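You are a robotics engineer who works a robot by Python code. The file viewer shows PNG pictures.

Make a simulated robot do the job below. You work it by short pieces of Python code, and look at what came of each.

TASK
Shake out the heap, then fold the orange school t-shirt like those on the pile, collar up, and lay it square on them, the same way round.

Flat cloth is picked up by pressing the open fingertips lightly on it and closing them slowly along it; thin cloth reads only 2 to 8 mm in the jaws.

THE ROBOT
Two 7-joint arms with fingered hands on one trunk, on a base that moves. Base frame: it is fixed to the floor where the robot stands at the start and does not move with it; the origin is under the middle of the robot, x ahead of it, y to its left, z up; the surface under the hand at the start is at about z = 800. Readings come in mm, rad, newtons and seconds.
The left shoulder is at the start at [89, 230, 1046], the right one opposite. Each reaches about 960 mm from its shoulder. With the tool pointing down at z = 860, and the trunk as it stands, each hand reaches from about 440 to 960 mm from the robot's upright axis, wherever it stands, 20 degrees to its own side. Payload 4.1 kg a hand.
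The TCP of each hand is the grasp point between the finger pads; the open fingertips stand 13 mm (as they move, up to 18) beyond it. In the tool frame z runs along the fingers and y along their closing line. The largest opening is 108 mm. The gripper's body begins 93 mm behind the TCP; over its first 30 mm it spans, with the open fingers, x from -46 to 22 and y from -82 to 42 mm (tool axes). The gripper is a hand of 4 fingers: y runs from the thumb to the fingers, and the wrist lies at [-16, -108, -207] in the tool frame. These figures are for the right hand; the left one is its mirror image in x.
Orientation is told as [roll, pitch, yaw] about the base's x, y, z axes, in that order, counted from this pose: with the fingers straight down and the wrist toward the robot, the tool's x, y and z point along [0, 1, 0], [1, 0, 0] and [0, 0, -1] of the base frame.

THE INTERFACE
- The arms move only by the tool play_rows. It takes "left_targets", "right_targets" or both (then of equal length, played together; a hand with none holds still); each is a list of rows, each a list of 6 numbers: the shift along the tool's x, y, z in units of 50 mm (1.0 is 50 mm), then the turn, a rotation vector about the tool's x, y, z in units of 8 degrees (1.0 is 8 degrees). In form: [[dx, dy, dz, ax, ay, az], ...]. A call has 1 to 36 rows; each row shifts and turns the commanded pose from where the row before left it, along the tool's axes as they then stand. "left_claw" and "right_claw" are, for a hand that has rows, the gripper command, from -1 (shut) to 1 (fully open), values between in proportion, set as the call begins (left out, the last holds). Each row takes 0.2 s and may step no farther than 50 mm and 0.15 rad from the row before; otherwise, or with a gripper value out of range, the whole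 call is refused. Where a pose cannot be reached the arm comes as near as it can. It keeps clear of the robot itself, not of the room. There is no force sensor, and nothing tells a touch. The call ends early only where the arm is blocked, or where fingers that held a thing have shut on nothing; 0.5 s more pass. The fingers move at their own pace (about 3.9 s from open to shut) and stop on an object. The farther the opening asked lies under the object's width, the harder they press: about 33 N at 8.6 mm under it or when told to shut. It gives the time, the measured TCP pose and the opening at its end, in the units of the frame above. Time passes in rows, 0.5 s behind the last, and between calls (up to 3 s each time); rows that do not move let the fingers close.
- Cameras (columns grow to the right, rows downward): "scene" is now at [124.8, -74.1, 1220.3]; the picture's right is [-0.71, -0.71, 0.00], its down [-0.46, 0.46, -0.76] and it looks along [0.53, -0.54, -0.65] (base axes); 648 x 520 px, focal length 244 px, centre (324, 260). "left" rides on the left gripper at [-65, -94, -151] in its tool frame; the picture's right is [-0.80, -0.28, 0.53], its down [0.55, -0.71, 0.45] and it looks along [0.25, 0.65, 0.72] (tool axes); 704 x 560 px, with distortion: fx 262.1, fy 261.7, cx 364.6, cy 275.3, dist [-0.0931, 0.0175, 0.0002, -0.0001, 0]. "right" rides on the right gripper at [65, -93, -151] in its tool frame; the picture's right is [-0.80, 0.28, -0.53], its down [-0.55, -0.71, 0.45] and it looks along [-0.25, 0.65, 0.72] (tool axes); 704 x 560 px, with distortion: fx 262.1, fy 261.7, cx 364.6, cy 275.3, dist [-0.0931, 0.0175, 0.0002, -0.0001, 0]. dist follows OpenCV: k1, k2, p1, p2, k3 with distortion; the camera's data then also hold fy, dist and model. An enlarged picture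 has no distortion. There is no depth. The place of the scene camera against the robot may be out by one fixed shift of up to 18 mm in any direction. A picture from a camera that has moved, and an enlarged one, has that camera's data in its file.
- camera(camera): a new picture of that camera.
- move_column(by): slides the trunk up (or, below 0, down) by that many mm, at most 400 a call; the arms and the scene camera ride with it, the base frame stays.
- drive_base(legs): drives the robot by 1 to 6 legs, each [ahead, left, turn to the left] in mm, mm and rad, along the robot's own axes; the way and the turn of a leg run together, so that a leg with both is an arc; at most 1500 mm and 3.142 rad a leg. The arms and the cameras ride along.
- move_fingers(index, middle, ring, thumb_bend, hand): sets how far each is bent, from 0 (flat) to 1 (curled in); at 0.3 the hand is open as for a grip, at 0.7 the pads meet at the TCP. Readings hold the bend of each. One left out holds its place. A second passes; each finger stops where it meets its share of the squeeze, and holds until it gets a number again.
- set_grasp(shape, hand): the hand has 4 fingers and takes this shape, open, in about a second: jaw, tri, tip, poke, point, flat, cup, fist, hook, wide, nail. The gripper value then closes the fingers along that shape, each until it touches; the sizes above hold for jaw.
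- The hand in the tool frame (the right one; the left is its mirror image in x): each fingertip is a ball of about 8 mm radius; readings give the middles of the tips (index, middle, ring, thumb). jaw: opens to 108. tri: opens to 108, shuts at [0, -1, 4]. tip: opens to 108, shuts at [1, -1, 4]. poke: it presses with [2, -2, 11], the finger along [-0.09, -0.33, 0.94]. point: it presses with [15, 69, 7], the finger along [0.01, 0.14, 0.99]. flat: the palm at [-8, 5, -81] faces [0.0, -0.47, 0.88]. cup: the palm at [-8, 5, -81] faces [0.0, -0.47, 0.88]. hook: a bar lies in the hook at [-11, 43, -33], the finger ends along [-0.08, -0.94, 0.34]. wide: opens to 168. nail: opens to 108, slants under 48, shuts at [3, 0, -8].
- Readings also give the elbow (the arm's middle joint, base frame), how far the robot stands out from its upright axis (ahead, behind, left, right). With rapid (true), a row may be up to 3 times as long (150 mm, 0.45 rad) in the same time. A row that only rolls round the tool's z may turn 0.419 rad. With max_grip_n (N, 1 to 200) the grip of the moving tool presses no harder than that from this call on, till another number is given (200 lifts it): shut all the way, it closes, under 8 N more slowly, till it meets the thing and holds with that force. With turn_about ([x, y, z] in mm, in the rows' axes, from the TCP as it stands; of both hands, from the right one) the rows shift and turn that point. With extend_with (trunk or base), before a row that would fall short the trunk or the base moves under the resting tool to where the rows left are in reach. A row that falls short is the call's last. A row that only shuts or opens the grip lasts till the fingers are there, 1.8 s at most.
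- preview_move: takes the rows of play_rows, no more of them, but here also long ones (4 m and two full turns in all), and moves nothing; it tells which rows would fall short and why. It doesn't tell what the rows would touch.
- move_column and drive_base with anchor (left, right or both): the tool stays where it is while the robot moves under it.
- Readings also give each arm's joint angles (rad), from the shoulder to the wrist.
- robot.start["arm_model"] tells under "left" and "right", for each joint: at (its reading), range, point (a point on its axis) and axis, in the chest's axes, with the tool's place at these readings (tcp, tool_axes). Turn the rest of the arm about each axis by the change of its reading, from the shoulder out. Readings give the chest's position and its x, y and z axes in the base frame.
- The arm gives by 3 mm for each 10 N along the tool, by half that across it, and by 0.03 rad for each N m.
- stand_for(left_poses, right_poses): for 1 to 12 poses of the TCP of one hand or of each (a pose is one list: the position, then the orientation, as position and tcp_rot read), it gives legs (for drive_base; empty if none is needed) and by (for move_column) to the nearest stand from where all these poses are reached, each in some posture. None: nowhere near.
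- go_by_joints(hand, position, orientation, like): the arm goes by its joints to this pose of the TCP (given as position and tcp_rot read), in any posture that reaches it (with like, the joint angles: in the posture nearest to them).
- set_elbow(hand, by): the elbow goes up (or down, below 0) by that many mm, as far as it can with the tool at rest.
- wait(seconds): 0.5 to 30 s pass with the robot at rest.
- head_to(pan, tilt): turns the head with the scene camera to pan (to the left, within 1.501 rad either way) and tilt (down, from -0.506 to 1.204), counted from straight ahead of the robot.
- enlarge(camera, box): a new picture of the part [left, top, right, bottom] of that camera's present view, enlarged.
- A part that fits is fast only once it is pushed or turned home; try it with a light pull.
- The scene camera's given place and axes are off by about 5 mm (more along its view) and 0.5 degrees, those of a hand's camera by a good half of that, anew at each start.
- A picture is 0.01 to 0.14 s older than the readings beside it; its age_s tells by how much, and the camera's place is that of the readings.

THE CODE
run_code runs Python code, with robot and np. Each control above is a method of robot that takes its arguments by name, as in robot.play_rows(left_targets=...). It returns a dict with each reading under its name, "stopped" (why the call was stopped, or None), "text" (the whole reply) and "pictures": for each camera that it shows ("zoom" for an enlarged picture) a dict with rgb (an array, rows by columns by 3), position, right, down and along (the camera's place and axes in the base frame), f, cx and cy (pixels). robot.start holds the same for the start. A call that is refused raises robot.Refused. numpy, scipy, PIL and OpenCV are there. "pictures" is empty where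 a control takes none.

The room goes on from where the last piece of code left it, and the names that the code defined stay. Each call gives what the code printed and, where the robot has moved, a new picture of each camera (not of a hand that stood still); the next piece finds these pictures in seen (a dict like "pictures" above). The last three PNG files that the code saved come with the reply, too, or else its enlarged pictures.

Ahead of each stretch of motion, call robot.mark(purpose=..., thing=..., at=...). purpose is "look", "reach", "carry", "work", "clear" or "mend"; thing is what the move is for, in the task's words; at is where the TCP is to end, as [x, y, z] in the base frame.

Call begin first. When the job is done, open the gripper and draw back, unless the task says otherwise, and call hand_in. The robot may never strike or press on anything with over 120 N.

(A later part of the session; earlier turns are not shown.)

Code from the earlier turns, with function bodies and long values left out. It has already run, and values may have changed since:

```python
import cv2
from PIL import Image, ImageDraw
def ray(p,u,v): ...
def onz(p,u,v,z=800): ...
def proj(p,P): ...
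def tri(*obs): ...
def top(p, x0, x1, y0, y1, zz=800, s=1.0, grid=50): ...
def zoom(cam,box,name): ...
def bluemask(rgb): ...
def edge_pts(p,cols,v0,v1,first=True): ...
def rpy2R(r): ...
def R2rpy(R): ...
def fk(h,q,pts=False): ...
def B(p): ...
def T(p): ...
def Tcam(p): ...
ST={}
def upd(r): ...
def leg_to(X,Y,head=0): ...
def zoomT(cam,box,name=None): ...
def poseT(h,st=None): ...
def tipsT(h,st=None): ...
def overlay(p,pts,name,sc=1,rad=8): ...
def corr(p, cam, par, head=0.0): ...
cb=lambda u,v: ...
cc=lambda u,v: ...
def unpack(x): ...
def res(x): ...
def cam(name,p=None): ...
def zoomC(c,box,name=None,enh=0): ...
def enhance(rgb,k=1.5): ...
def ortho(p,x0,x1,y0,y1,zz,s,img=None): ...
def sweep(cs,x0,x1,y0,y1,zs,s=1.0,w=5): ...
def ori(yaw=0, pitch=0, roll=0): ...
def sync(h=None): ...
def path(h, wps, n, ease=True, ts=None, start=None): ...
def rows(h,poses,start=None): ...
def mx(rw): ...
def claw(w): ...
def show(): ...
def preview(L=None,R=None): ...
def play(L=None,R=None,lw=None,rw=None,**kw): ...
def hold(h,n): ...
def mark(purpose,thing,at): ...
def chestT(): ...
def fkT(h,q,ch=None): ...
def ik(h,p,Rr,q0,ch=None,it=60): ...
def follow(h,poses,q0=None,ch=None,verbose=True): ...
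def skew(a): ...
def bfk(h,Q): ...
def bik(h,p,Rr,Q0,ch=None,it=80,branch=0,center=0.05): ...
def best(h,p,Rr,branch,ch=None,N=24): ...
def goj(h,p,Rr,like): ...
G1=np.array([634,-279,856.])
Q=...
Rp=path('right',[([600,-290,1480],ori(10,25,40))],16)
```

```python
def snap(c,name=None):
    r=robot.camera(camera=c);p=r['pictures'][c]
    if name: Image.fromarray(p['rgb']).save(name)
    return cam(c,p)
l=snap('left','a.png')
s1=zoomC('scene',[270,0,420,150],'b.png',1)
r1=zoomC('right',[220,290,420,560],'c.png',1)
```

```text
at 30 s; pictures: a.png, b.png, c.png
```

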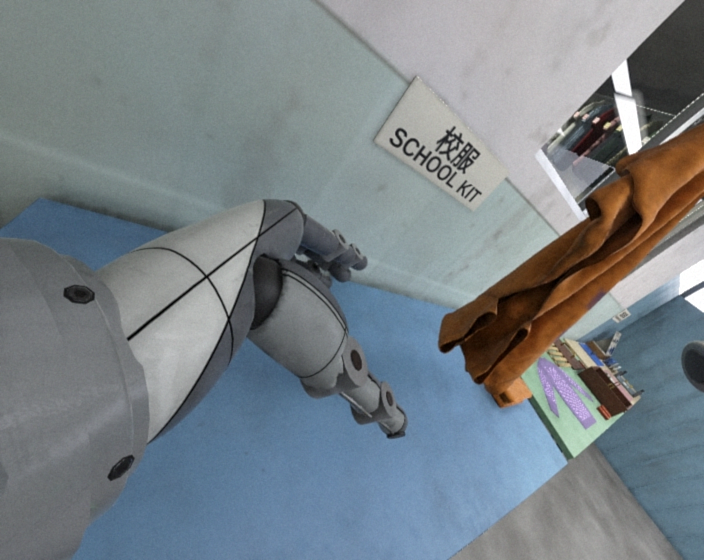

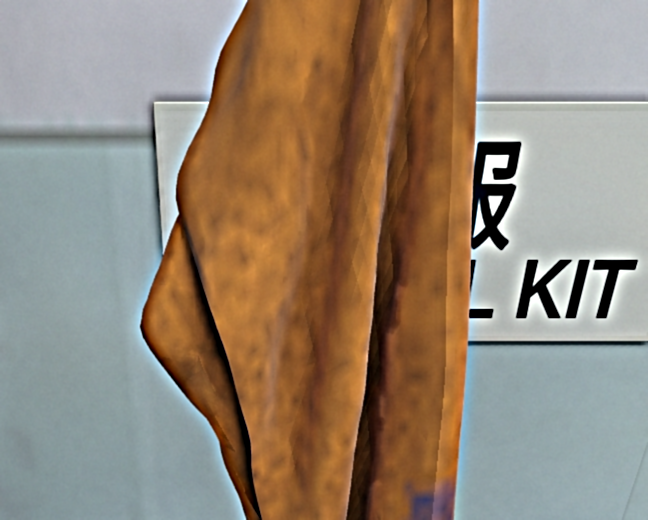

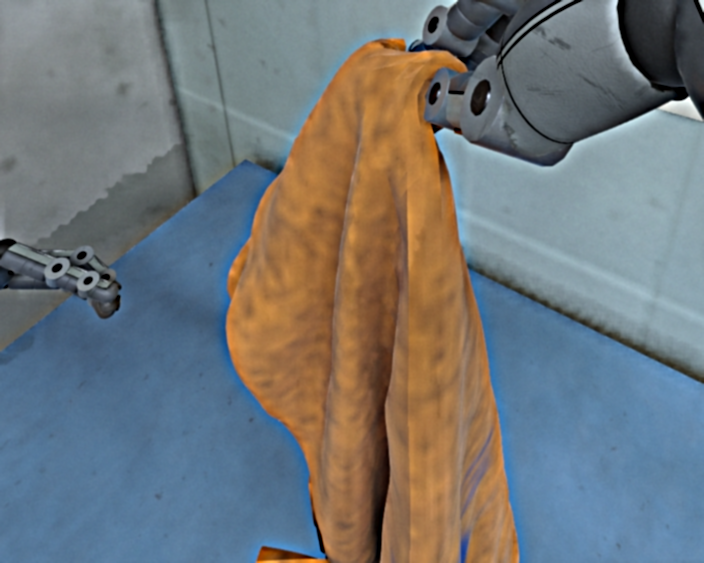

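```python
def gam(rgb,g=0.7): return (255*(rgb/255.)**g).astype(np.uint8)
l1=zoomC('left',[560,110,704,260]);Image.fromarray(gam(enhance(l1['rgb'],0.8))).save('a.png')
l2=zoomC('left',[425,190,665,420]);Image.fromarray(gam(enhance(l2['rgb'],0.8))).save('b.png')
s2=zoomC('scene',[270,130,420,270],'c.png',1)
```

```text
at 30 s; pictures: a.png, b.png, c.png
```

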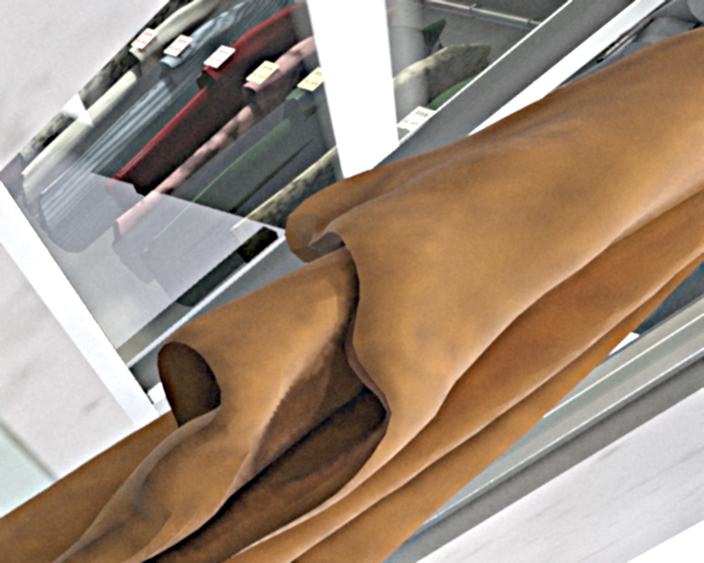

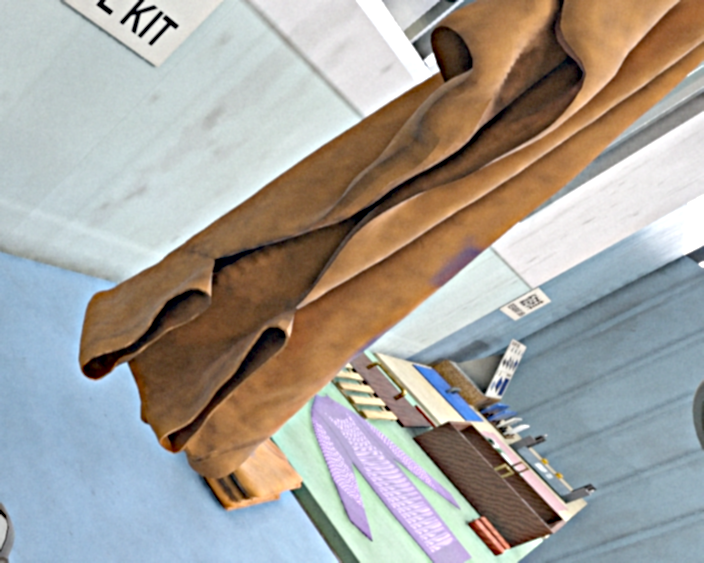

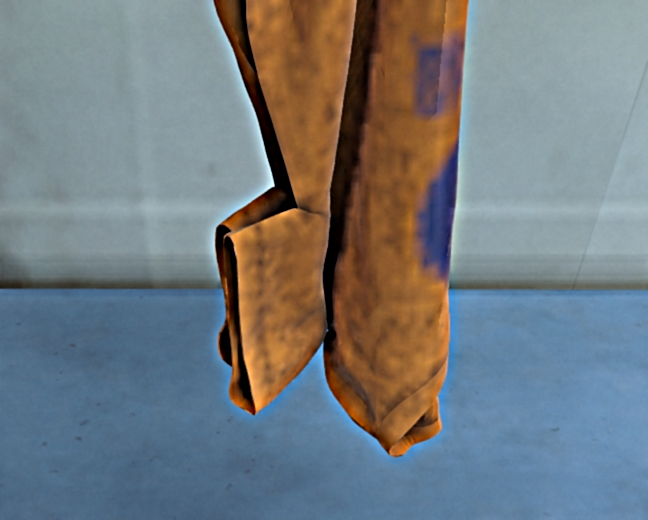

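```python
def wall(p,C,z0,z1,w=130,s=2.0,g=0.7,nrm=None):
    # picture warped onto the vertical plane through C that faces the camera
    n=np.array(C[:2],float)-p['position'][:2] if nrm is None else np.array(nrm,float);n/=np.linalg.norm(n);rt=np.array([n[1],-n[0]])
    W=int(2*w*s);H=int((z1-z0)*s);aa,zz=np.meshgrid(np.arange(W)/s-w,z1-np.arange(H)/s)
    Pp=np.stack([C[0]+aa.ravel()*rt[0],C[1]+aa.ravel()*rt[1],zz.ravel()],1);uv=proj(p,Pp).astype(np.float32)
    im=Image.fromarray(gam(cv2.remap(p['rgb'],uv[:,0].reshape(H,W),uv[:,1].reshape(H,W),cv2.INTER_CUBIC),g));d=ImageDraw.Draw(im)
    for z_ in np.arange(np.ceil(z0/50)*50,z1,50): d.line([(0,(z1-z_)*s),(8,(z1-z_)*s)],fill=(255,255,0));d.text((10,(z1-z_)*s-5),str(int(z_)),fill=(255,0,0))
    return im
def hcat(ims):
    o=Image.new('RGB',(sum(i.width for i in ims),max(i.height for i in ims)));x=0
    for i in ims: o.paste(i,(x,0));x+=i.width
    return o
s0=snap('scene');C=[600,-240]
hcat([wall(l,C,850,1500,s=1.3),wall(s0,C,850,1500,s=1.3),wall(snap('right'),C,850,1500,s=1.3)]).save('a.png')
hcat([wall(l1,C,1150,1450,w=90,s=2.6),wall(s1,C,1150,1450,w=90,s=2.6)]).save('b.png')
print(tri((l1,165,352),(s1,142,325)))
for uv in [(355,260),(345,345),(388,415),(330,225),(288,235)]:
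    print(uv,[tri((l1,*uv),(s1,*u2)) for u2 in [(178,195),(215,70)]])
print('sleeves',tri((l2,290,318),(s2,225,235)),tri((l2,175,453),(s2,254,414)),tri((l2,212,290),(s2,217,228)),tri((l2,95,380),(s2,225,362)),tri((l2,298,306),(s2,295,208)))
```

```text
(array([ 586.7, -178.1, 1343. ]), [2.4, 2.4])
(355, 260) [(array([ 581.9, -197.8, 1389.1]), [1.8, 1.8]), (array([ 594.7, -218.6, 1411. ]), [12.8, 12.8])]
(345, 345) [(array([ 568.2, -201.8, 1381.5]), [8.4, 8.4]), (array([ 578.1, -221.3, 1402. ]), [23.2, 23.2])]
(388, 415) [(array([ 547.5, -204.5, 1378.6]), [14.7, 14.7]), (array([ 554.8, -222.7, 1397.8]), [29.2, 29.2])]
(330, 225) [(array([ 593.1, -195.9, 1390.4]), [5.1, 5.1]), (array([ 607.6, -217.3, 1413. ]), [9.6, 9.6])]
(288, 235) [(array([ 600.1, -196.3, 1387. ]), [2.7, 2.7]), (array([ 615. , -217.9, 1409.6]), [12.5, 12.5])]
sleeves (array([ 528.8, -218.1, 1202.2]), [4.4, 4.4]) (array([ 505.5, -233.4, 1094.8]), [0.8, 0.8]) (array([ 565.6, -212.9, 1180.3]), [2.9, 2.9]) (array([ 566.1, -215.6, 1079.3]), [0.1, 0.1]) (array([ 543.8, -253.5, 1204.9]), [1.7, 1.7])
at 30 s; pictures: a.png, b.png
```

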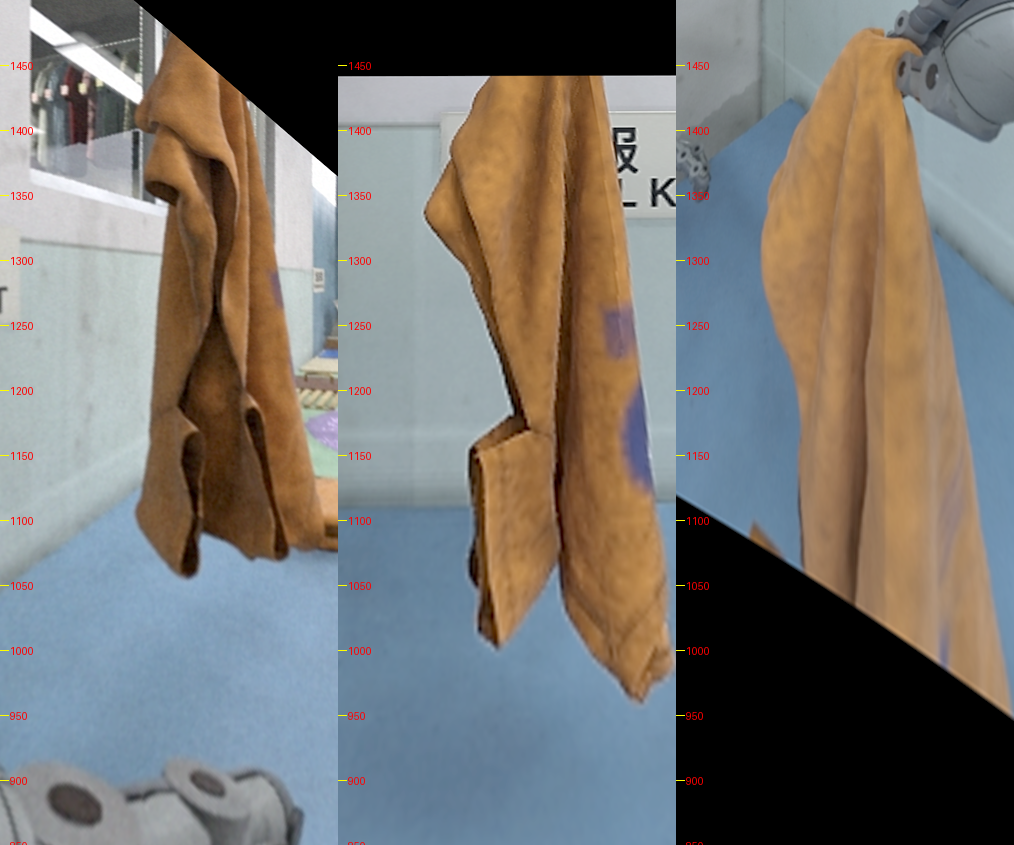

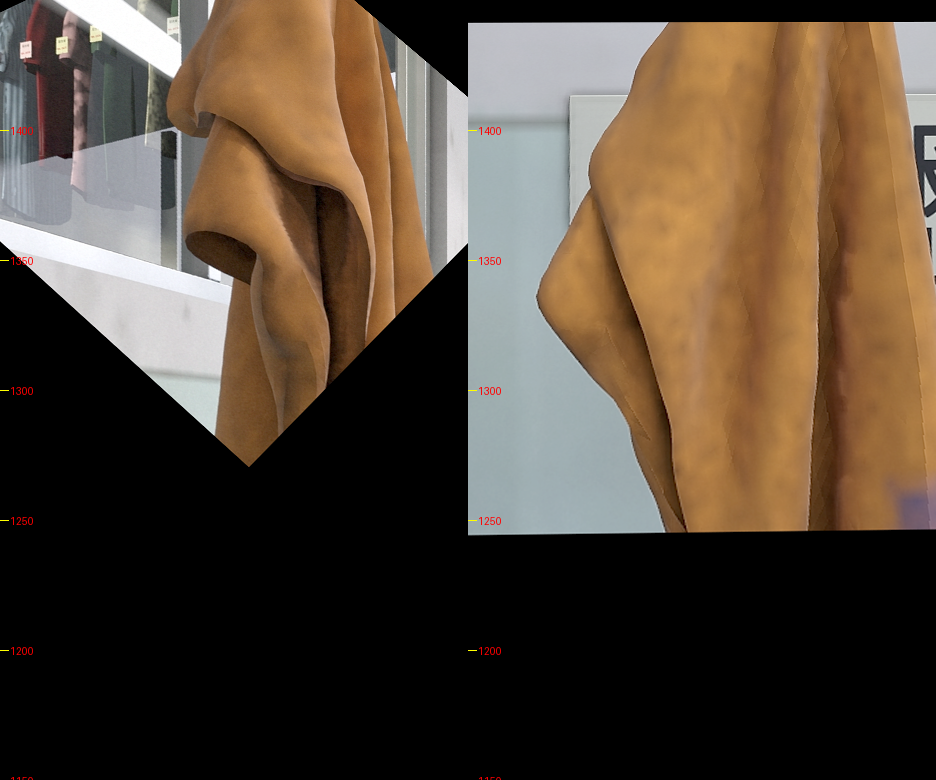

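```python
mark('reach','orange school t-shirt (hem corner)',[592,-208,1400])
Lp=path('left',[([585,-85,1400],ori(0,0,-70))],10)
preview(L=Lp)
play(L=Lp,lw=70)
upd(robot.head_to(pan=0,tilt=0.55));show()
l=snap('left');s0=snap('scene')
l1=zoomC('left',[330,200,580,450]);Image.fromarray(gam(enhance(l1['rgb'],0.8))).save('a.png')
s1=zoomC('scene',[250,60,410,220]);Image.fromarray(gam(enhance(s1['rgb'],0.8))).save('b.png')
```

```text
L (34.8, 0.0) every row is in reach
left fingertips at the last pose, as now bent (base frame): [[562.0, -332.0, 1407.0], [565.0, -326.0, 1389.0], [569.0, -317.0, 1374.0], [452.0, -278.0, 1393.0]]
left [ 585.   -84.8 1399.9] err [ 0.   0.2 -0.1] rot err 0.003 w 69.4 q [2.71, 1.37, -2.49, 1.95, -2.72, -0.29, 0.01] elb [ 188.2  259.5 1565. ]
right [ 600.  -291.3 1479.3] err [ 0.  -1.3 -0.7] rot err 0.004 w 0.0 q [1.43, 1.07, -0.53, 2.12, 1.25, -1.12, 1.4] elb [ 380.6 -711.6 1346. ]
t 34.5 chest [   6.8 -229.3 1264.3]
at 34 s; pictures: scene, left, a.png, b.png
```

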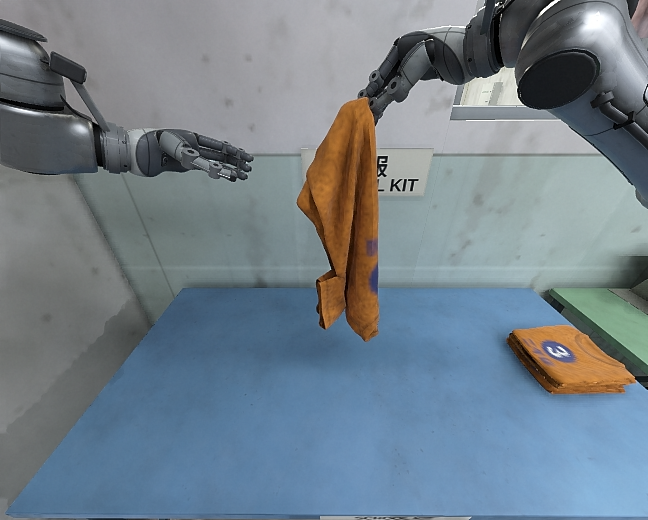

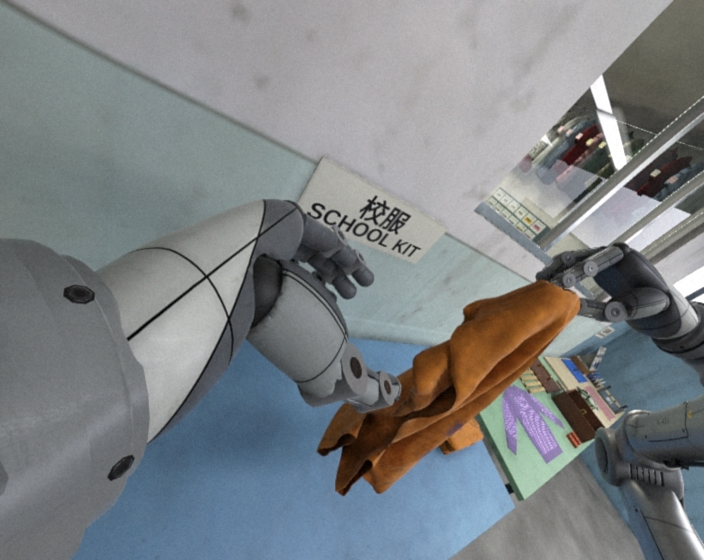

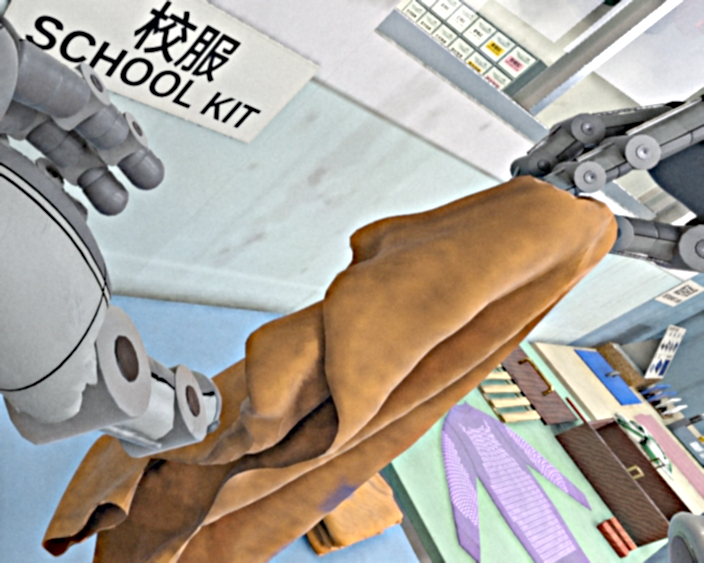

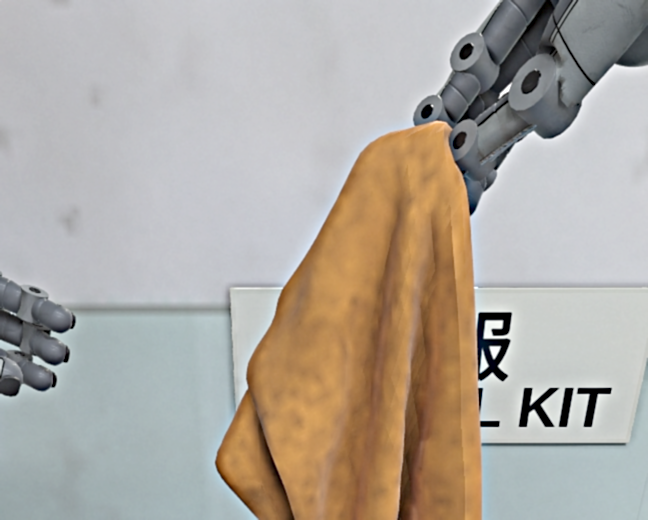

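```python
la=zoomC('left',[425,275,545,371]);Image.fromarray(gam(enhance(la['rgb'],1.5))).save('a.png')
lb=zoomC('left',[385,330,505,426]);Image.fromarray(gam(enhance(lb['rgb'],1.5))).save('b.png')
lc=zoomC('left',[490,255,610,351]);Image.fromarray(gam(enhance(lc['rgb'],1.5))).save('c.png')
```

```text
at 34 s; pictures: a.png, b.png, c.png
```

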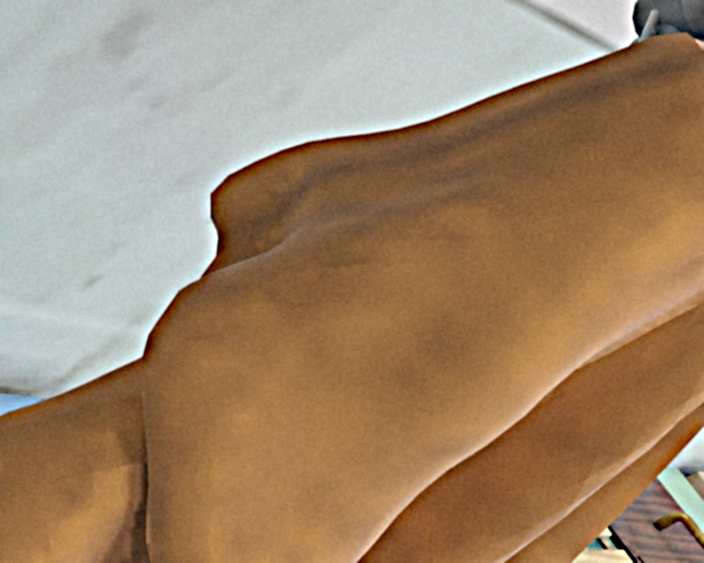

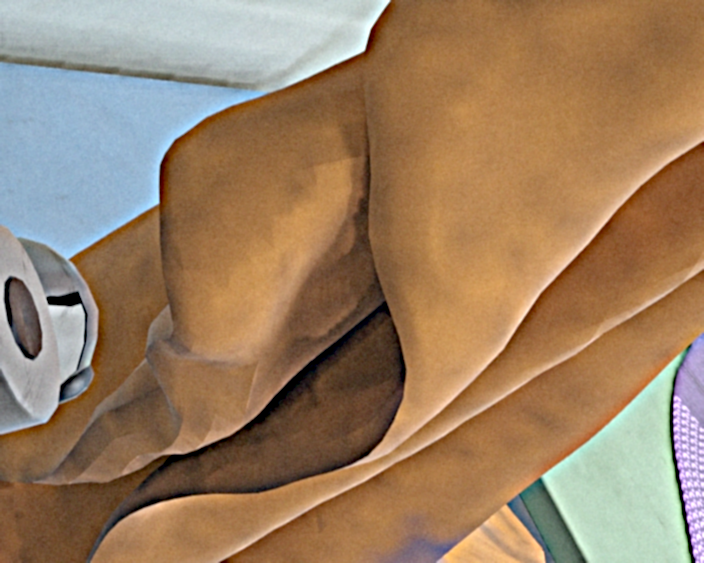

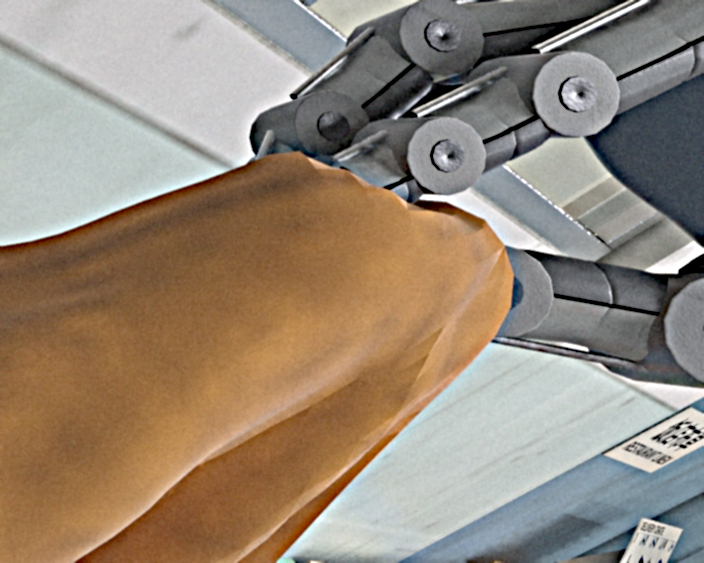

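```python
sb=zoomC('scene',[280,130,360,230]);Image.fromarray(gam(enhance(sb['rgb'],1.5))).save('a.png')
def epi(p1,uv,p2,ds):
    o,d=ray(p1,*uv);return [(o+d*k,proj(p2,o+d*k)[0]) for k in ds]
im=Image.fromarray(gam(sb['rgb']));d=ImageDraw.Draw(im)
for nm,c_,uv in [('corner',la,(213,197)),('c2',la,(217,255)),('bump',la,(160,320)),('hem',la,(420,125)),('fartip',lb,(163,160)),('nearturn',lb,(400,410))]:
    e=epi(c_,uv,sb,range(270,400,10));d.line([tuple(x[1]) for x in e],fill=(255,0,0));d.text(tuple(e[3][1]),nm,fill=(0,0,255))
    print(nm,[(x[0].round().tolist(),x[1].round().tolist()) for x in e[3:11:2]])
im.save('b.png')
```

```text
corner [([615.0, -217.0, 1415.0], [311.0, 127.0]), ([624.0, -234.0, 1408.0], [360.0, 144.0]), ([632.0, -251.0, 1401.0], [407.0, 160.0]), ([640.0, -268.0, 1395.0], [452.0, 175.0])]
c2 [([606.0, -219.0, 1408.0], [315.0, 153.0]), ([614.0, -236.0, 1401.0], [365.0, 170.0]), ([622.0, -253.0, 1394.0], [413.0, 187.0]), ([630.0, -270.0, 1387.0], [458.0, 204.0])]
bump [([601.0, -215.0, 1393.0], [302.0, 204.0]), ([608.0, -231.0, 1385.0], [351.0, 223.0]), ([616.0, -248.0, 1377.0], [398.0, 242.0]), ([623.0, -265.0, 1369.0], [443.0, 260.0])]
hem [([608.0, -232.0, 1450.0], [354.0, 11.0]), ([616.0, -250.0, 1446.0], [409.0, 24.0]), ([624.0, -268.0, 1442.0], [461.0, 36.0]), ([631.0, -286.0, 1438.0], [511.0, 48.0])]
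fartip [([594.0, -190.0, 1347.0], [235.0, 343.0]), ([601.0, -205.0, 1336.0], [279.0, 367.0]), ([608.0, -220.0, 1325.0], [321.0, 390.0]), ([615.0, -235.0, 1314.0], [361.0, 412.0])]
nearturn [([540.0, -214.0, 1356.0], [296.0, 367.0]), ([544.0, -230.0, 1346.0], [349.0, 395.0]), ([547.0, -247.0, 1335.0], [400.0, 423.0]), ([551.0, -263.0, 1325.0], [448.0, 449.0])]
at 34 s; pictures: a.png, b.png
```

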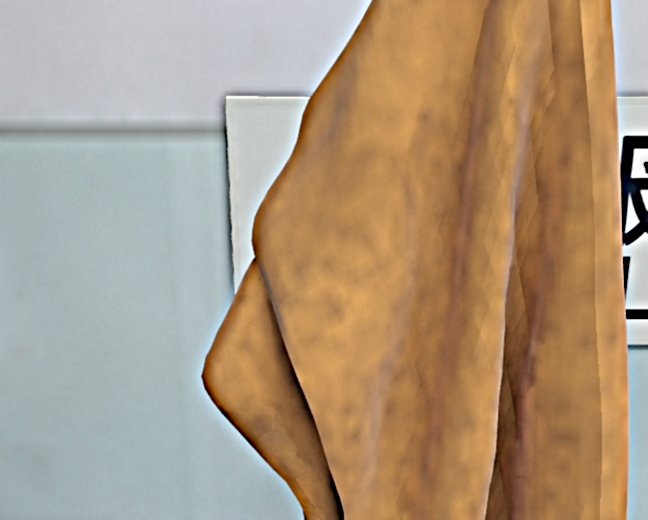

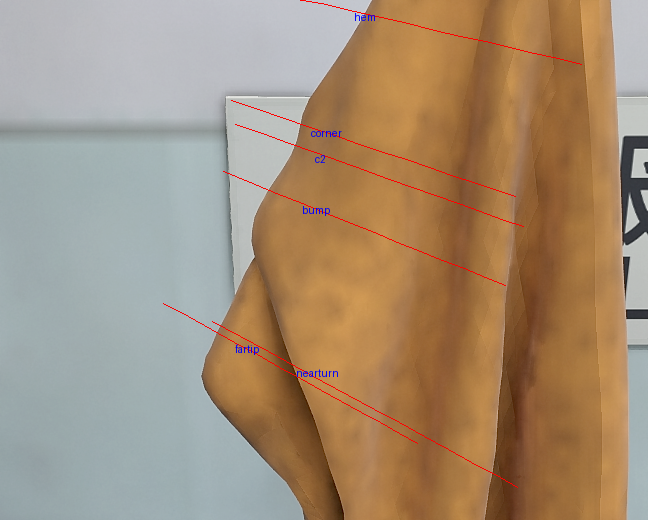

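```python
def sim(h,poses,q0=None,step=2,center=0.05,ch=None):
    Q=np.array([q0 if q0 is not None else ST[h+'_joint angles']])
    for i,(p,Rr) in enumerate(poses):
        Q,e,m,Pp=bik(h,p,Rr,Q,it=16,center=center,ch=ch)
        if i%step==step-1 or i==len(poses)-1: print(i,p.round(),np.round(Q[0],2).tolist(),e,np.round(m,2).tolist(),Pp[0,3].round())
    return Q[0]
G2=np.array([606,-228,1419.])
seq=path('left',[(G2,ori(0,0,-50)),([600,-150,1480],ori(0,20,-40)),([600,-70,1400],ori(0,20,-20)),([750,-70,1200],ori(0,20,-10)),([430,-70,830],ori(0,0,0))],36,ease=False)
preview(L=seq)
sim('left',seq,step=3)
Q,e,m,Pp=bik('left',G2,ori(0,0,-50),[[1.43,1.07,-0.53,2.12,1.25,-1.12,1.4]]);print(Q.round(2).tolist(),e,m,Pp[0,3])
```

```text
L (52.7, 0.094) left hand would fall short: row 7, 8, 9, 10, 11, 12, 13, 14, 15, 16, 17, 18, 19, 20, 21, 22, 23, 24, 25 (row 7: joint 3, 5 at its end (1 is at the shoulder); short by 21.0 mm and 0.07 rad; another posture of the arm reaches the last pose; with extend_with the robot looks for a place from which the rows are in reach)
left fingertips at the last pose, as now bent (base frame): [[407.0, -253.0, 826.0], [413.0, -236.0, 826.0], [420.0, -220.0, 830.0], [333.0, -208.0, 827.0]]
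2 [ 603. -208. 1409.] [2.78, 0.9, -2.52, 1.81, -2.51, -0.25, 0.02] [0.] [0.04] [ 220.  105. 1647.]
5 [ 604. -214. 1438.] [2.9, 0.79, -2.57, 1.81, -2.78, -0.22, 0.25] [0.] [0.0] [ 186.   61. 1669.]
8 [ 600. -145. 1479.] [2.97, 0.89, -2.57, 1.88, -2.86, -0.14, 0.1] [58.] [0.0] [ 160.   96. 1668.]
11 [ 600.  -73. 1412.] [2.97, 0.83, -2.57, 2.03, -2.86, -0.06, -0.05] [158.7] [0.0] [ 162.   74. 1672.]
14 [ 636.  -70. 1339.] [2.91, 0.8, -2.57, 1.99, -2.59, 0.06, -0.41] [158.5] [0.0] [ 179.   57. 1671.]
17 [ 716.  -70. 1262.] [2.2, 1.14, -2.05, 1.7, -1.84, 0.57, -1.79] [0.] [0.52] [ 323.  212. 1520.]
20 [ 750.  -70. 1186.] [1.93, 1.08, -1.83, 1.64, -2.05, 0.67, -1.75] [0.] [0.74] [ 372.  212. 1456.]
23 [ 737.  -70. 1113.] [1.77, 1.05, -1.74, 1.68, -2.15, 0.75, -1.72] [0.] [0.71] [ 391.  216. 1411.]
26 [ 702.  -70. 1041.] [1.64, 1.03, -1.69, 1.76, -2.27, 0.84, -1.64] [0.] [0.59] [ 401.  222. 1370.]
29 [642. -70. 969.] [1.5, 1.01, -1.65, 1.9, -2.41, 0.97, -1.53] [0.] [0.45] [ 404.  231. 1326.]
32 [552. -70. 899.] [1.33, 0.99, -1.63, 2.09, -2.57, 1.15, -1.41] [0.] [0.29] [ 401.  239. 1270.]
35 [430. -70. 830.] [1.15, 0.9, -1.7, 2.3, -2.77, 1.41, -1.24] [0.] [0.09] [ 395.  232. 1196.]
[[1.51, 0.97, -0.72, 2.06, 1.33, -1.2, 1.83]] [0.] [0.5] [ 409.3  216.2 1353.7]
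at 34 s; pictures: scene
```

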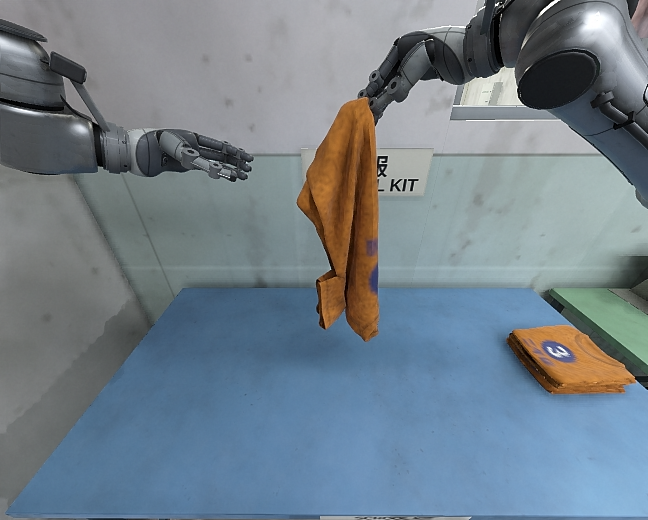

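```python
q0=np.array(ST['left_joint angles']);c,Cc=chestT()
for pre in [G2+[0,95,45],G2+[0,130,40]]:
    Q,e,m,Pp=bik('left',pre,ori(0,0,-55),[[1.51,0.97,-0.72,2.06,1.33,-1.2,1.83]]);q1=Q[0];print(pre,q1.round(2).tolist(),e,m)
    t,Rt,Pp,A=bfk('left',q0+np.linspace(0,1,11)[:,None]*(q1-q0))
    for i in range(11): print((c+Cc@t[i]).round(),(Cc@Rt[i][:,2]).round(2),(c+Cc@Pp[i,5]).round())
```

```text
[ 606. -133. 1464.] [1.46, 1.18, -0.59, 2.01, 1.57, -1.12, 1.66] [0.] [0.5]
[ 581.  -83. 1402.] [-0.  -0.9 -0.3] [ 473.  118. 1457.]
[ 546. -158. 1458.] [-0.1 -1.   0.1] [ 464.   62. 1455.]
[ 524. -200. 1532.] [-0.1 -0.8  0.6] [ 450.   12. 1465.]
[ 523. -207. 1605.] [ 0.2 -0.5  0.8] [ 435.  -26. 1486.]
[ 545. -188. 1659.] [ 0.5 -0.2  0.8] [ 424.  -48. 1515.]
[ 584. -154. 1682.] [0.8 0.  0.6] [ 422.  -54. 1547.]
[ 629. -122. 1669.] [1.  0.1 0.2] [ 429.  -45. 1574.]
[ 663. -102. 1626.] [ 1.  -0.1 -0.3] [ 445.  -26. 1592.]
[ 675. -101. 1566.] [ 0.7 -0.3 -0.6] [ 465.   -2. 1596.]
[ 656. -114. 1507.] [ 0.4 -0.6 -0.7] [ 484.   23. 1588.]
[ 606. -133. 1464.] [ 0.  -0.8 -0.6] [ 498.   46. 1570.]
[ 606.  -98. 1459.] [1.4, 1.24, -0.54, 2.01, 1.64, -1.11, 1.57] [0.] [0.5]
[ 581.  -83. 1402.] [-0.  -0.9 -0.3] [ 473.  118. 1457.]
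[ 547. -156. 1459.] [-0.1 -1.   0.1] [ 464.   63. 1454.]
[ 526. -194. 1535.] [-0.1 -0.8  0.6] [ 450.   15. 1464.]
[ 528. -196. 1610.] [ 0.2 -0.5  0.9] [ 436.  -19. 1487.]
[ 552. -170. 1665.] [ 0.5 -0.1  0.8] [ 427.  -37. 1518.]
[ 594. -129. 1685.] [0.8 0.1 0.6] [ 426.  -38. 1550.]
[ 639.  -90. 1668.] [1.  0.1 0.1] [ 434.  -25. 1577.]
[ 673.  -67. 1621.] [ 1.  -0.  -0.3] [ 450.   -1. 1592.]
[ 682.  -64. 1558.] [ 0.7 -0.3 -0.6] [ 469.   28. 1595.]
[ 660.  -77. 1499.] [ 0.4 -0.6 -0.7] [ 487.   56. 1584.]
[ 606.  -98. 1459.] [ 0.  -0.8 -0.6] [ 498.   81. 1565.]
at 34 s; pictures: none, as the robot has not moved
```

```python
try:
    goj('left',G2+[0,130,40],ori(0,0,-55),q1)
except robot.Refused as e: print('refused',e)
show()
```

```text
left [ 606.1  -97.9 1458.7] err [ 0.1  0.1 -0.3] rot err 0.004 w 69.4 q [1.87, 1.46, -1.22, 2.02, 1.87, -0.74, 1.49] elb [ 260.2  307.7 1453. ]
right [ 600.2 -290.7 1479.5] err [ 0.2 -0.7 -0.5] rot err 0.004 w 0.0 q [1.43, 1.07, -0.53, 2.12, 1.25, -1.12, 1.4] elb [ 380.6 -711.6 1347. ]
t 40.0 chest [   7.1 -229.2 1265.7]
at 40 s; pictures: scene, left
```

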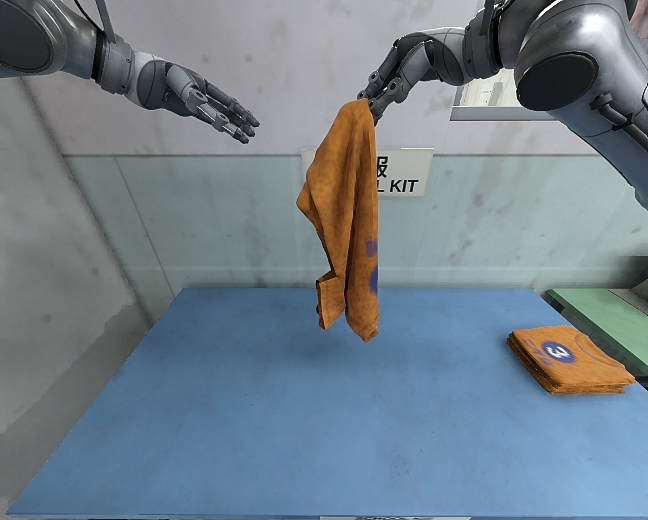

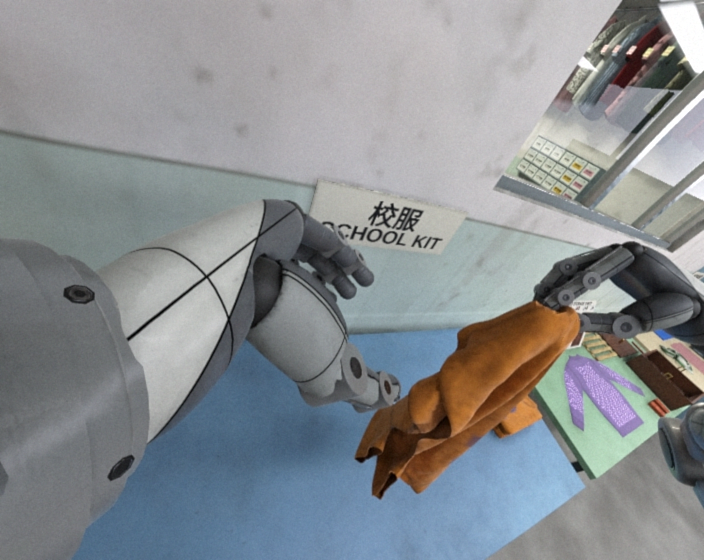

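```python
ld=zoomC('left',[420,290,540,386]);Image.fromarray(gam(enhance(ld['rgb'],1.5))).save('a.png')
print(proj(ld,[[615,-217,1412]]))
```

```text
[[170.7 287.5]]
at 40 s; pictures: a.png
```

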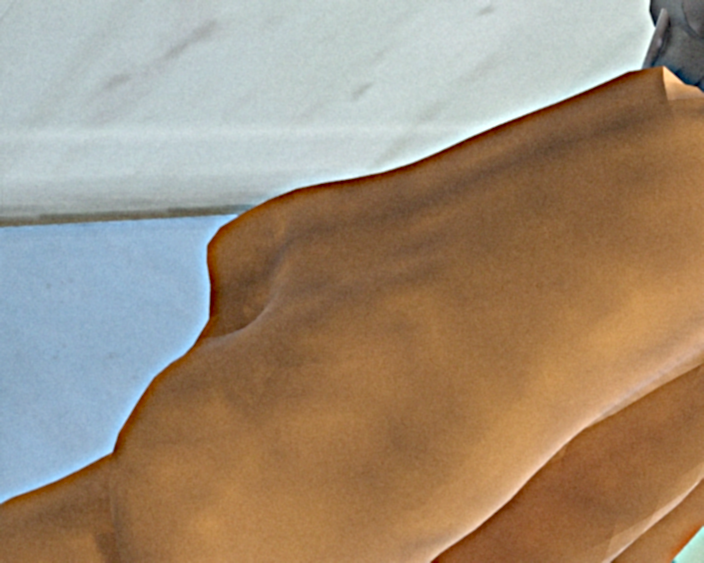

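```python
print(tri((la,213,197),(ld,208,248)),tri((la,217,255),(ld,209,320)),tri((la,305,143),(ld,297,190)),tri((la,180,293),(ld,155,380)),tri((la,685,34),(ld,663,68)))
print(la['position'],ld['position'])
X_,_=tri((la,213,197),(ld,208,248));print(proj(sb,X_))
rr=snap('right');ra=zoomC('right',[240,295,380,470]);overlay(ra,[X_,[615,-217,1412]],'a.png',rad=2)
```

```text
(array([ 626.4, -239.5, 1406.1]), [0.2, 0.2]) (array([ 612.1, -232. , 1402.9]), [0.0, 0.0]) (array([ 627. , -248.8, 1425.9]), [0.2, 0.2]) (array([ 602.2, -213.2, 1400.2]), [0.0, 0.0]) (array([ 606.3, -267.4, 1489.5]), [0.1, 0.1])
[ 490.1   36.2 1514.8] [ 511.4   -9.9 1601.1]
[[374.4 148.9]]
at 40 s; pictures: a.png
```

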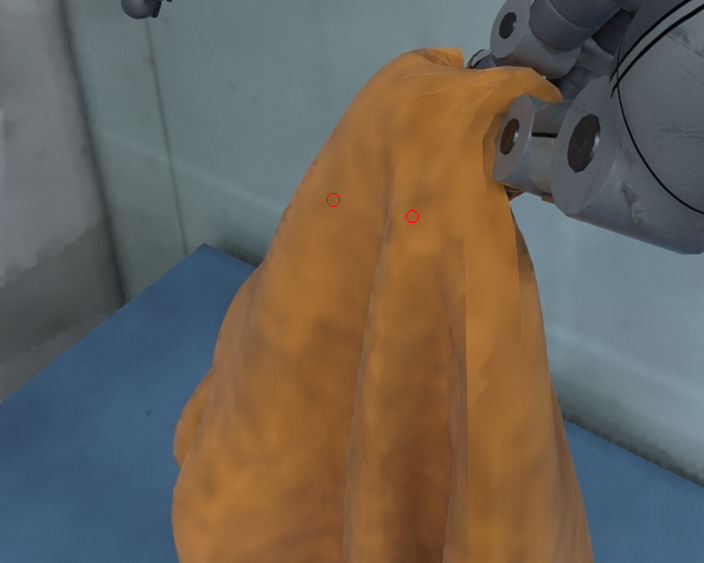

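```python
mark('work','orange school t-shirt: turn its hem corner toward the left hand',[620,-290,1480])
Rp=path('right',[([620,-290,1480],ori(100,28,22))],16)
preview(R=Rp);sim('right',Rp,step=4)
```

```text
R (1.5, 0.108) every row is in reach
right fingertips at the last pose, as now bent (base frame): [[453.0, -500.0, 1480.0], [470.0, -499.0, 1474.0], [488.0, -506.0, 1471.0], [459.0, -513.0, 1471.0]]
3 [ 604. -290. 1480.] [1.39, 1.05, -0.47, 1.96, 1.59, -1.0, 0.93] [0.] [0.56] [ 386. -707. 1336.]
7 [ 610. -290. 1480.] [1.41, 0.86, -0.31, 1.61, 1.99, -1.24, 0.3] [0.] [0.77] [ 426. -654. 1321.]
11 [ 616. -290. 1480.] [1.56, 0.66, -0.23, 1.16, 2.17, -1.66, -0.14] [0.] [0.35] [ 457. -575. 1350.]
15 [ 620. -290. 1480.] [1.78, 0.57, -0.34, 0.68, 2.28, -1.97, -0.48] [0.] [0.04] [ 454. -513. 1418.]
at 40 s; pictures: scene
```

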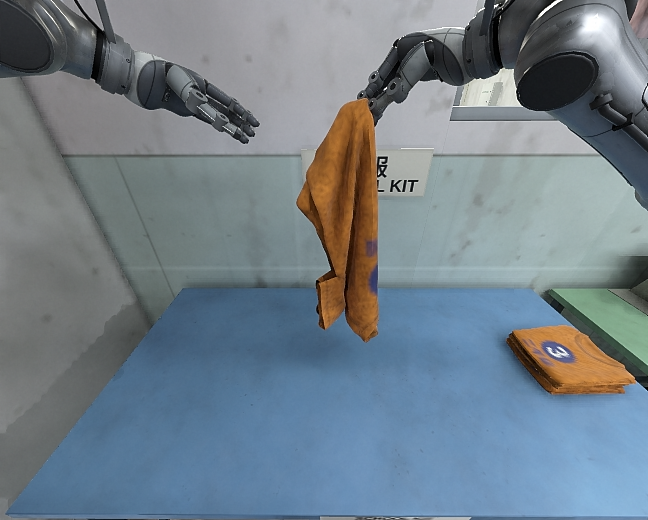

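```python
Rp=path('right',[([605,-290,1480],ori(100,35,12))],16)
sim('right',Rp,step=8)
play(R=Rp);show()
s0=snap('scene');l=snap('left')
la=zoomC('left',[380,250,600,450]);Image.fromarray(gam(enhance(la['rgb'],1.2))).save('a.png')
sa=zoomC('scene',[270,70,450,250]);Image.fromarray(gam(enhance(sa['rgb'],1.2))).save('b.png')
Image.fromarray(l['rgb']).save('c.png')
```

```text
7 [ 602. -290. 1480.] [1.36, 0.91, -0.31, 1.74, 1.92, -1.11, 0.33] [0.] [0.77] [ 414. -674. 1309.]
15 [ 605. -290. 1480.] [1.56, 0.63, -0.18, 1.12, 2.23, -1.73, -0.4] [0.] [0.28] [ 461. -563. 1348.]
left [ 606.   -97.5 1459. ] err [-0.   0.5  0. ] rot err 0.002 w 69.4 q [1.87, 1.46, -1.22, 2.03, 1.86, -0.74, 1.5] elb [ 259.3  307.3 1454. ]
right [ 605.7 -290.9 1479.7] err [ 0.7 -0.9 -0.3] rot err 0.007 w 0.0 q [1.57, 0.63, -0.19, 1.13, 2.24, -1.72, -0.39] elb [ 458.6 -567.9 1350. ]
t 43.7 chest [   7.8 -228.8 1265.7]
at 45 s; pictures: scene, right, a.png, b.png, c.png
```

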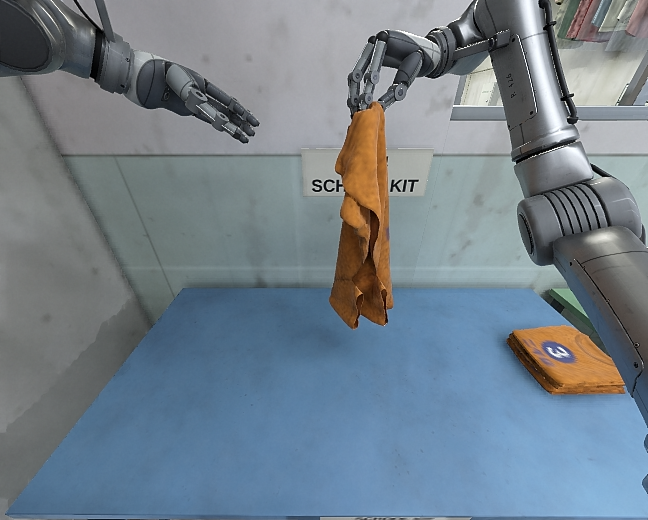

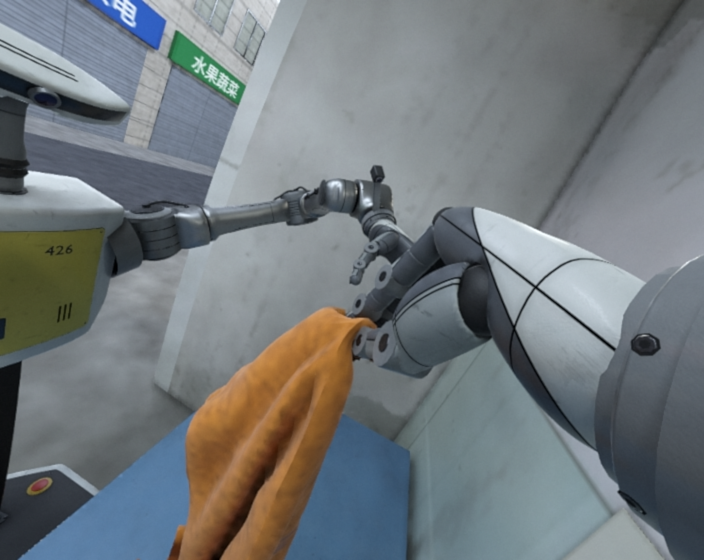

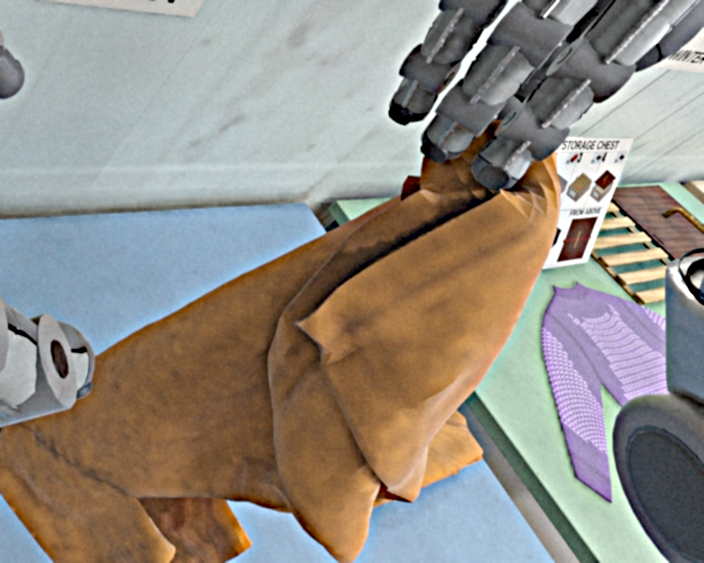

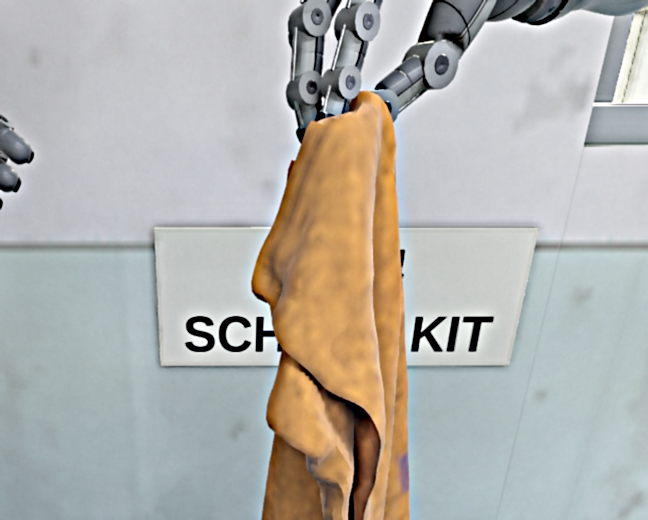

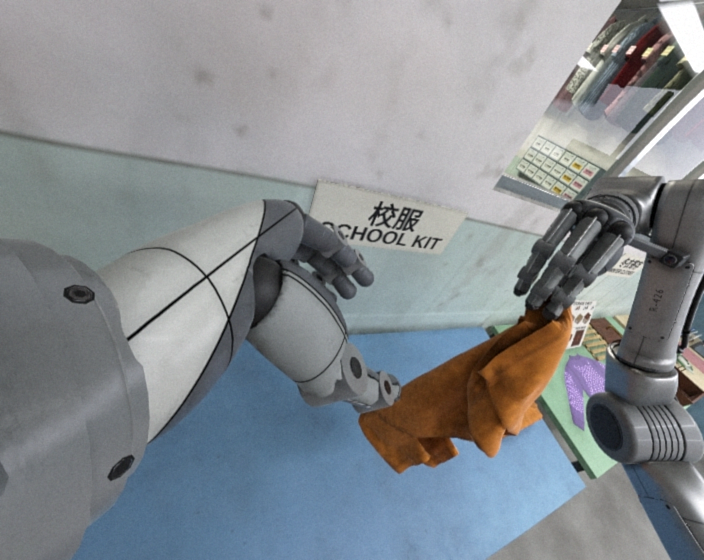

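```python
lb=zoomC('left',[450,305,570,401]);Image.fromarray(gam(enhance(lb['rgb'],1.2))).save('a.png')
sb=zoomC('scene',[315,115,423,202]);
im=Image.fromarray(gam(enhance(sb['rgb'],1.2)));d=ImageDraw.Draw(im)
for nm,c_,uv in [('corner',la,(297,323)),('c2',la,(327,360)),('hem',la,(400,245)),('farseam',la,(272,350)),('s3',la,(385,485))]:
    e=epi(c_,uv,sb,range(270,400,10));d.line([tuple(x[1]) for x in e],fill=(255,0,0));d.text(tuple(e[0][1]),nm,fill=(0,0,255))
    print(nm,[(x[0].round().tolist(),x[1].round().tolist()) for x in e[1:9:1]])
im.save('b.png')
```

```text
corner [([573.0, -217.0, 1424.0], [13.0, 231.0]), ([575.0, -225.0, 1417.0], [41.0, 255.0]), ([577.0, -232.0, 1411.0], [68.0, 278.0]), ([579.0, -239.0, 1405.0], [94.0, 301.0]), ([582.0, -247.0, 1398.0], [120.0, 323.0]), ([584.0, -254.0, 1392.0], [145.0, 345.0]), ([586.0, -262.0, 1386.0], [170.0, 366.0]), ([588.0, -269.0, 1379.0], [194.0, 386.0])]
c2 [([559.0, -221.0, 1424.0], [26.0, 240.0]), ([560.0, -228.0, 1417.0], [55.0, 265.0]), ([562.0, -236.0, 1411.0], [83.0, 289.0]), ([564.0, -243.0, 1405.0], [111.0, 313.0]), ([566.0, -251.0, 1398.0], [138.0, 336.0]), ([567.0, -258.0, 1392.0], [164.0, 358.0]), ([569.0, -266.0, 1385.0], [190.0, 380.0]), ([571.0, -274.0, 1379.0], [215.0, 402.0])]
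hem [([580.0, -242.0, 1461.0], [107.0, 71.0]), ([583.0, -250.0, 1456.0], [138.0, 92.0]), ([585.0, -259.0, 1451.0], [168.0, 112.0]), ([588.0, -267.0, 1446.0], [198.0, 132.0]), ([590.0, -275.0, 1441.0], [227.0, 152.0]), ([593.0, -283.0, 1436.0], [255.0, 171.0]), ([595.0, -292.0, 1431.0], [283.0, 190.0]), ([597.0, -300.0, 1426.0], [309.0, 208.0])]
farseam [([568.0, -209.0, 1414.0], [-16.0, 274.0]), ([571.0, -217.0, 1407.0], [11.0, 299.0]), ([573.0, -224.0, 1400.0], [38.0, 323.0]), ([575.0, -231.0, 1393.0], [64.0, 346.0]), ([577.0, -238.0, 1387.0], [89.0, 369.0]), ([579.0, -245.0, 1380.0], [113.0, 391.0]), ([581.0, -252.0, 1373.0], [137.0, 413.0]), ([583.0, -259.0, 1367.0], [160.0, 434.0])]
s3 [([521.0, -221.0, 1417.0], [23.0, 294.0]), ([521.0, -228.0, 1411.0], [55.0, 322.0]), ([522.0, -236.0, 1404.0], [85.0, 350.0]), ([522.0, -243.0, 1398.0], [115.0, 377.0]), ([522.0, -251.0, 1391.0], [145.0, 404.0]), ([523.0, -258.0, 1385.0], [174.0, 430.0]), ([523.0, -266.0, 1378.0], [202.0, 455.0]), ([523.0, -273.0, 1371.0], [230.0, 480.0])]
at 45 s; pictures: a.png, b.png
```

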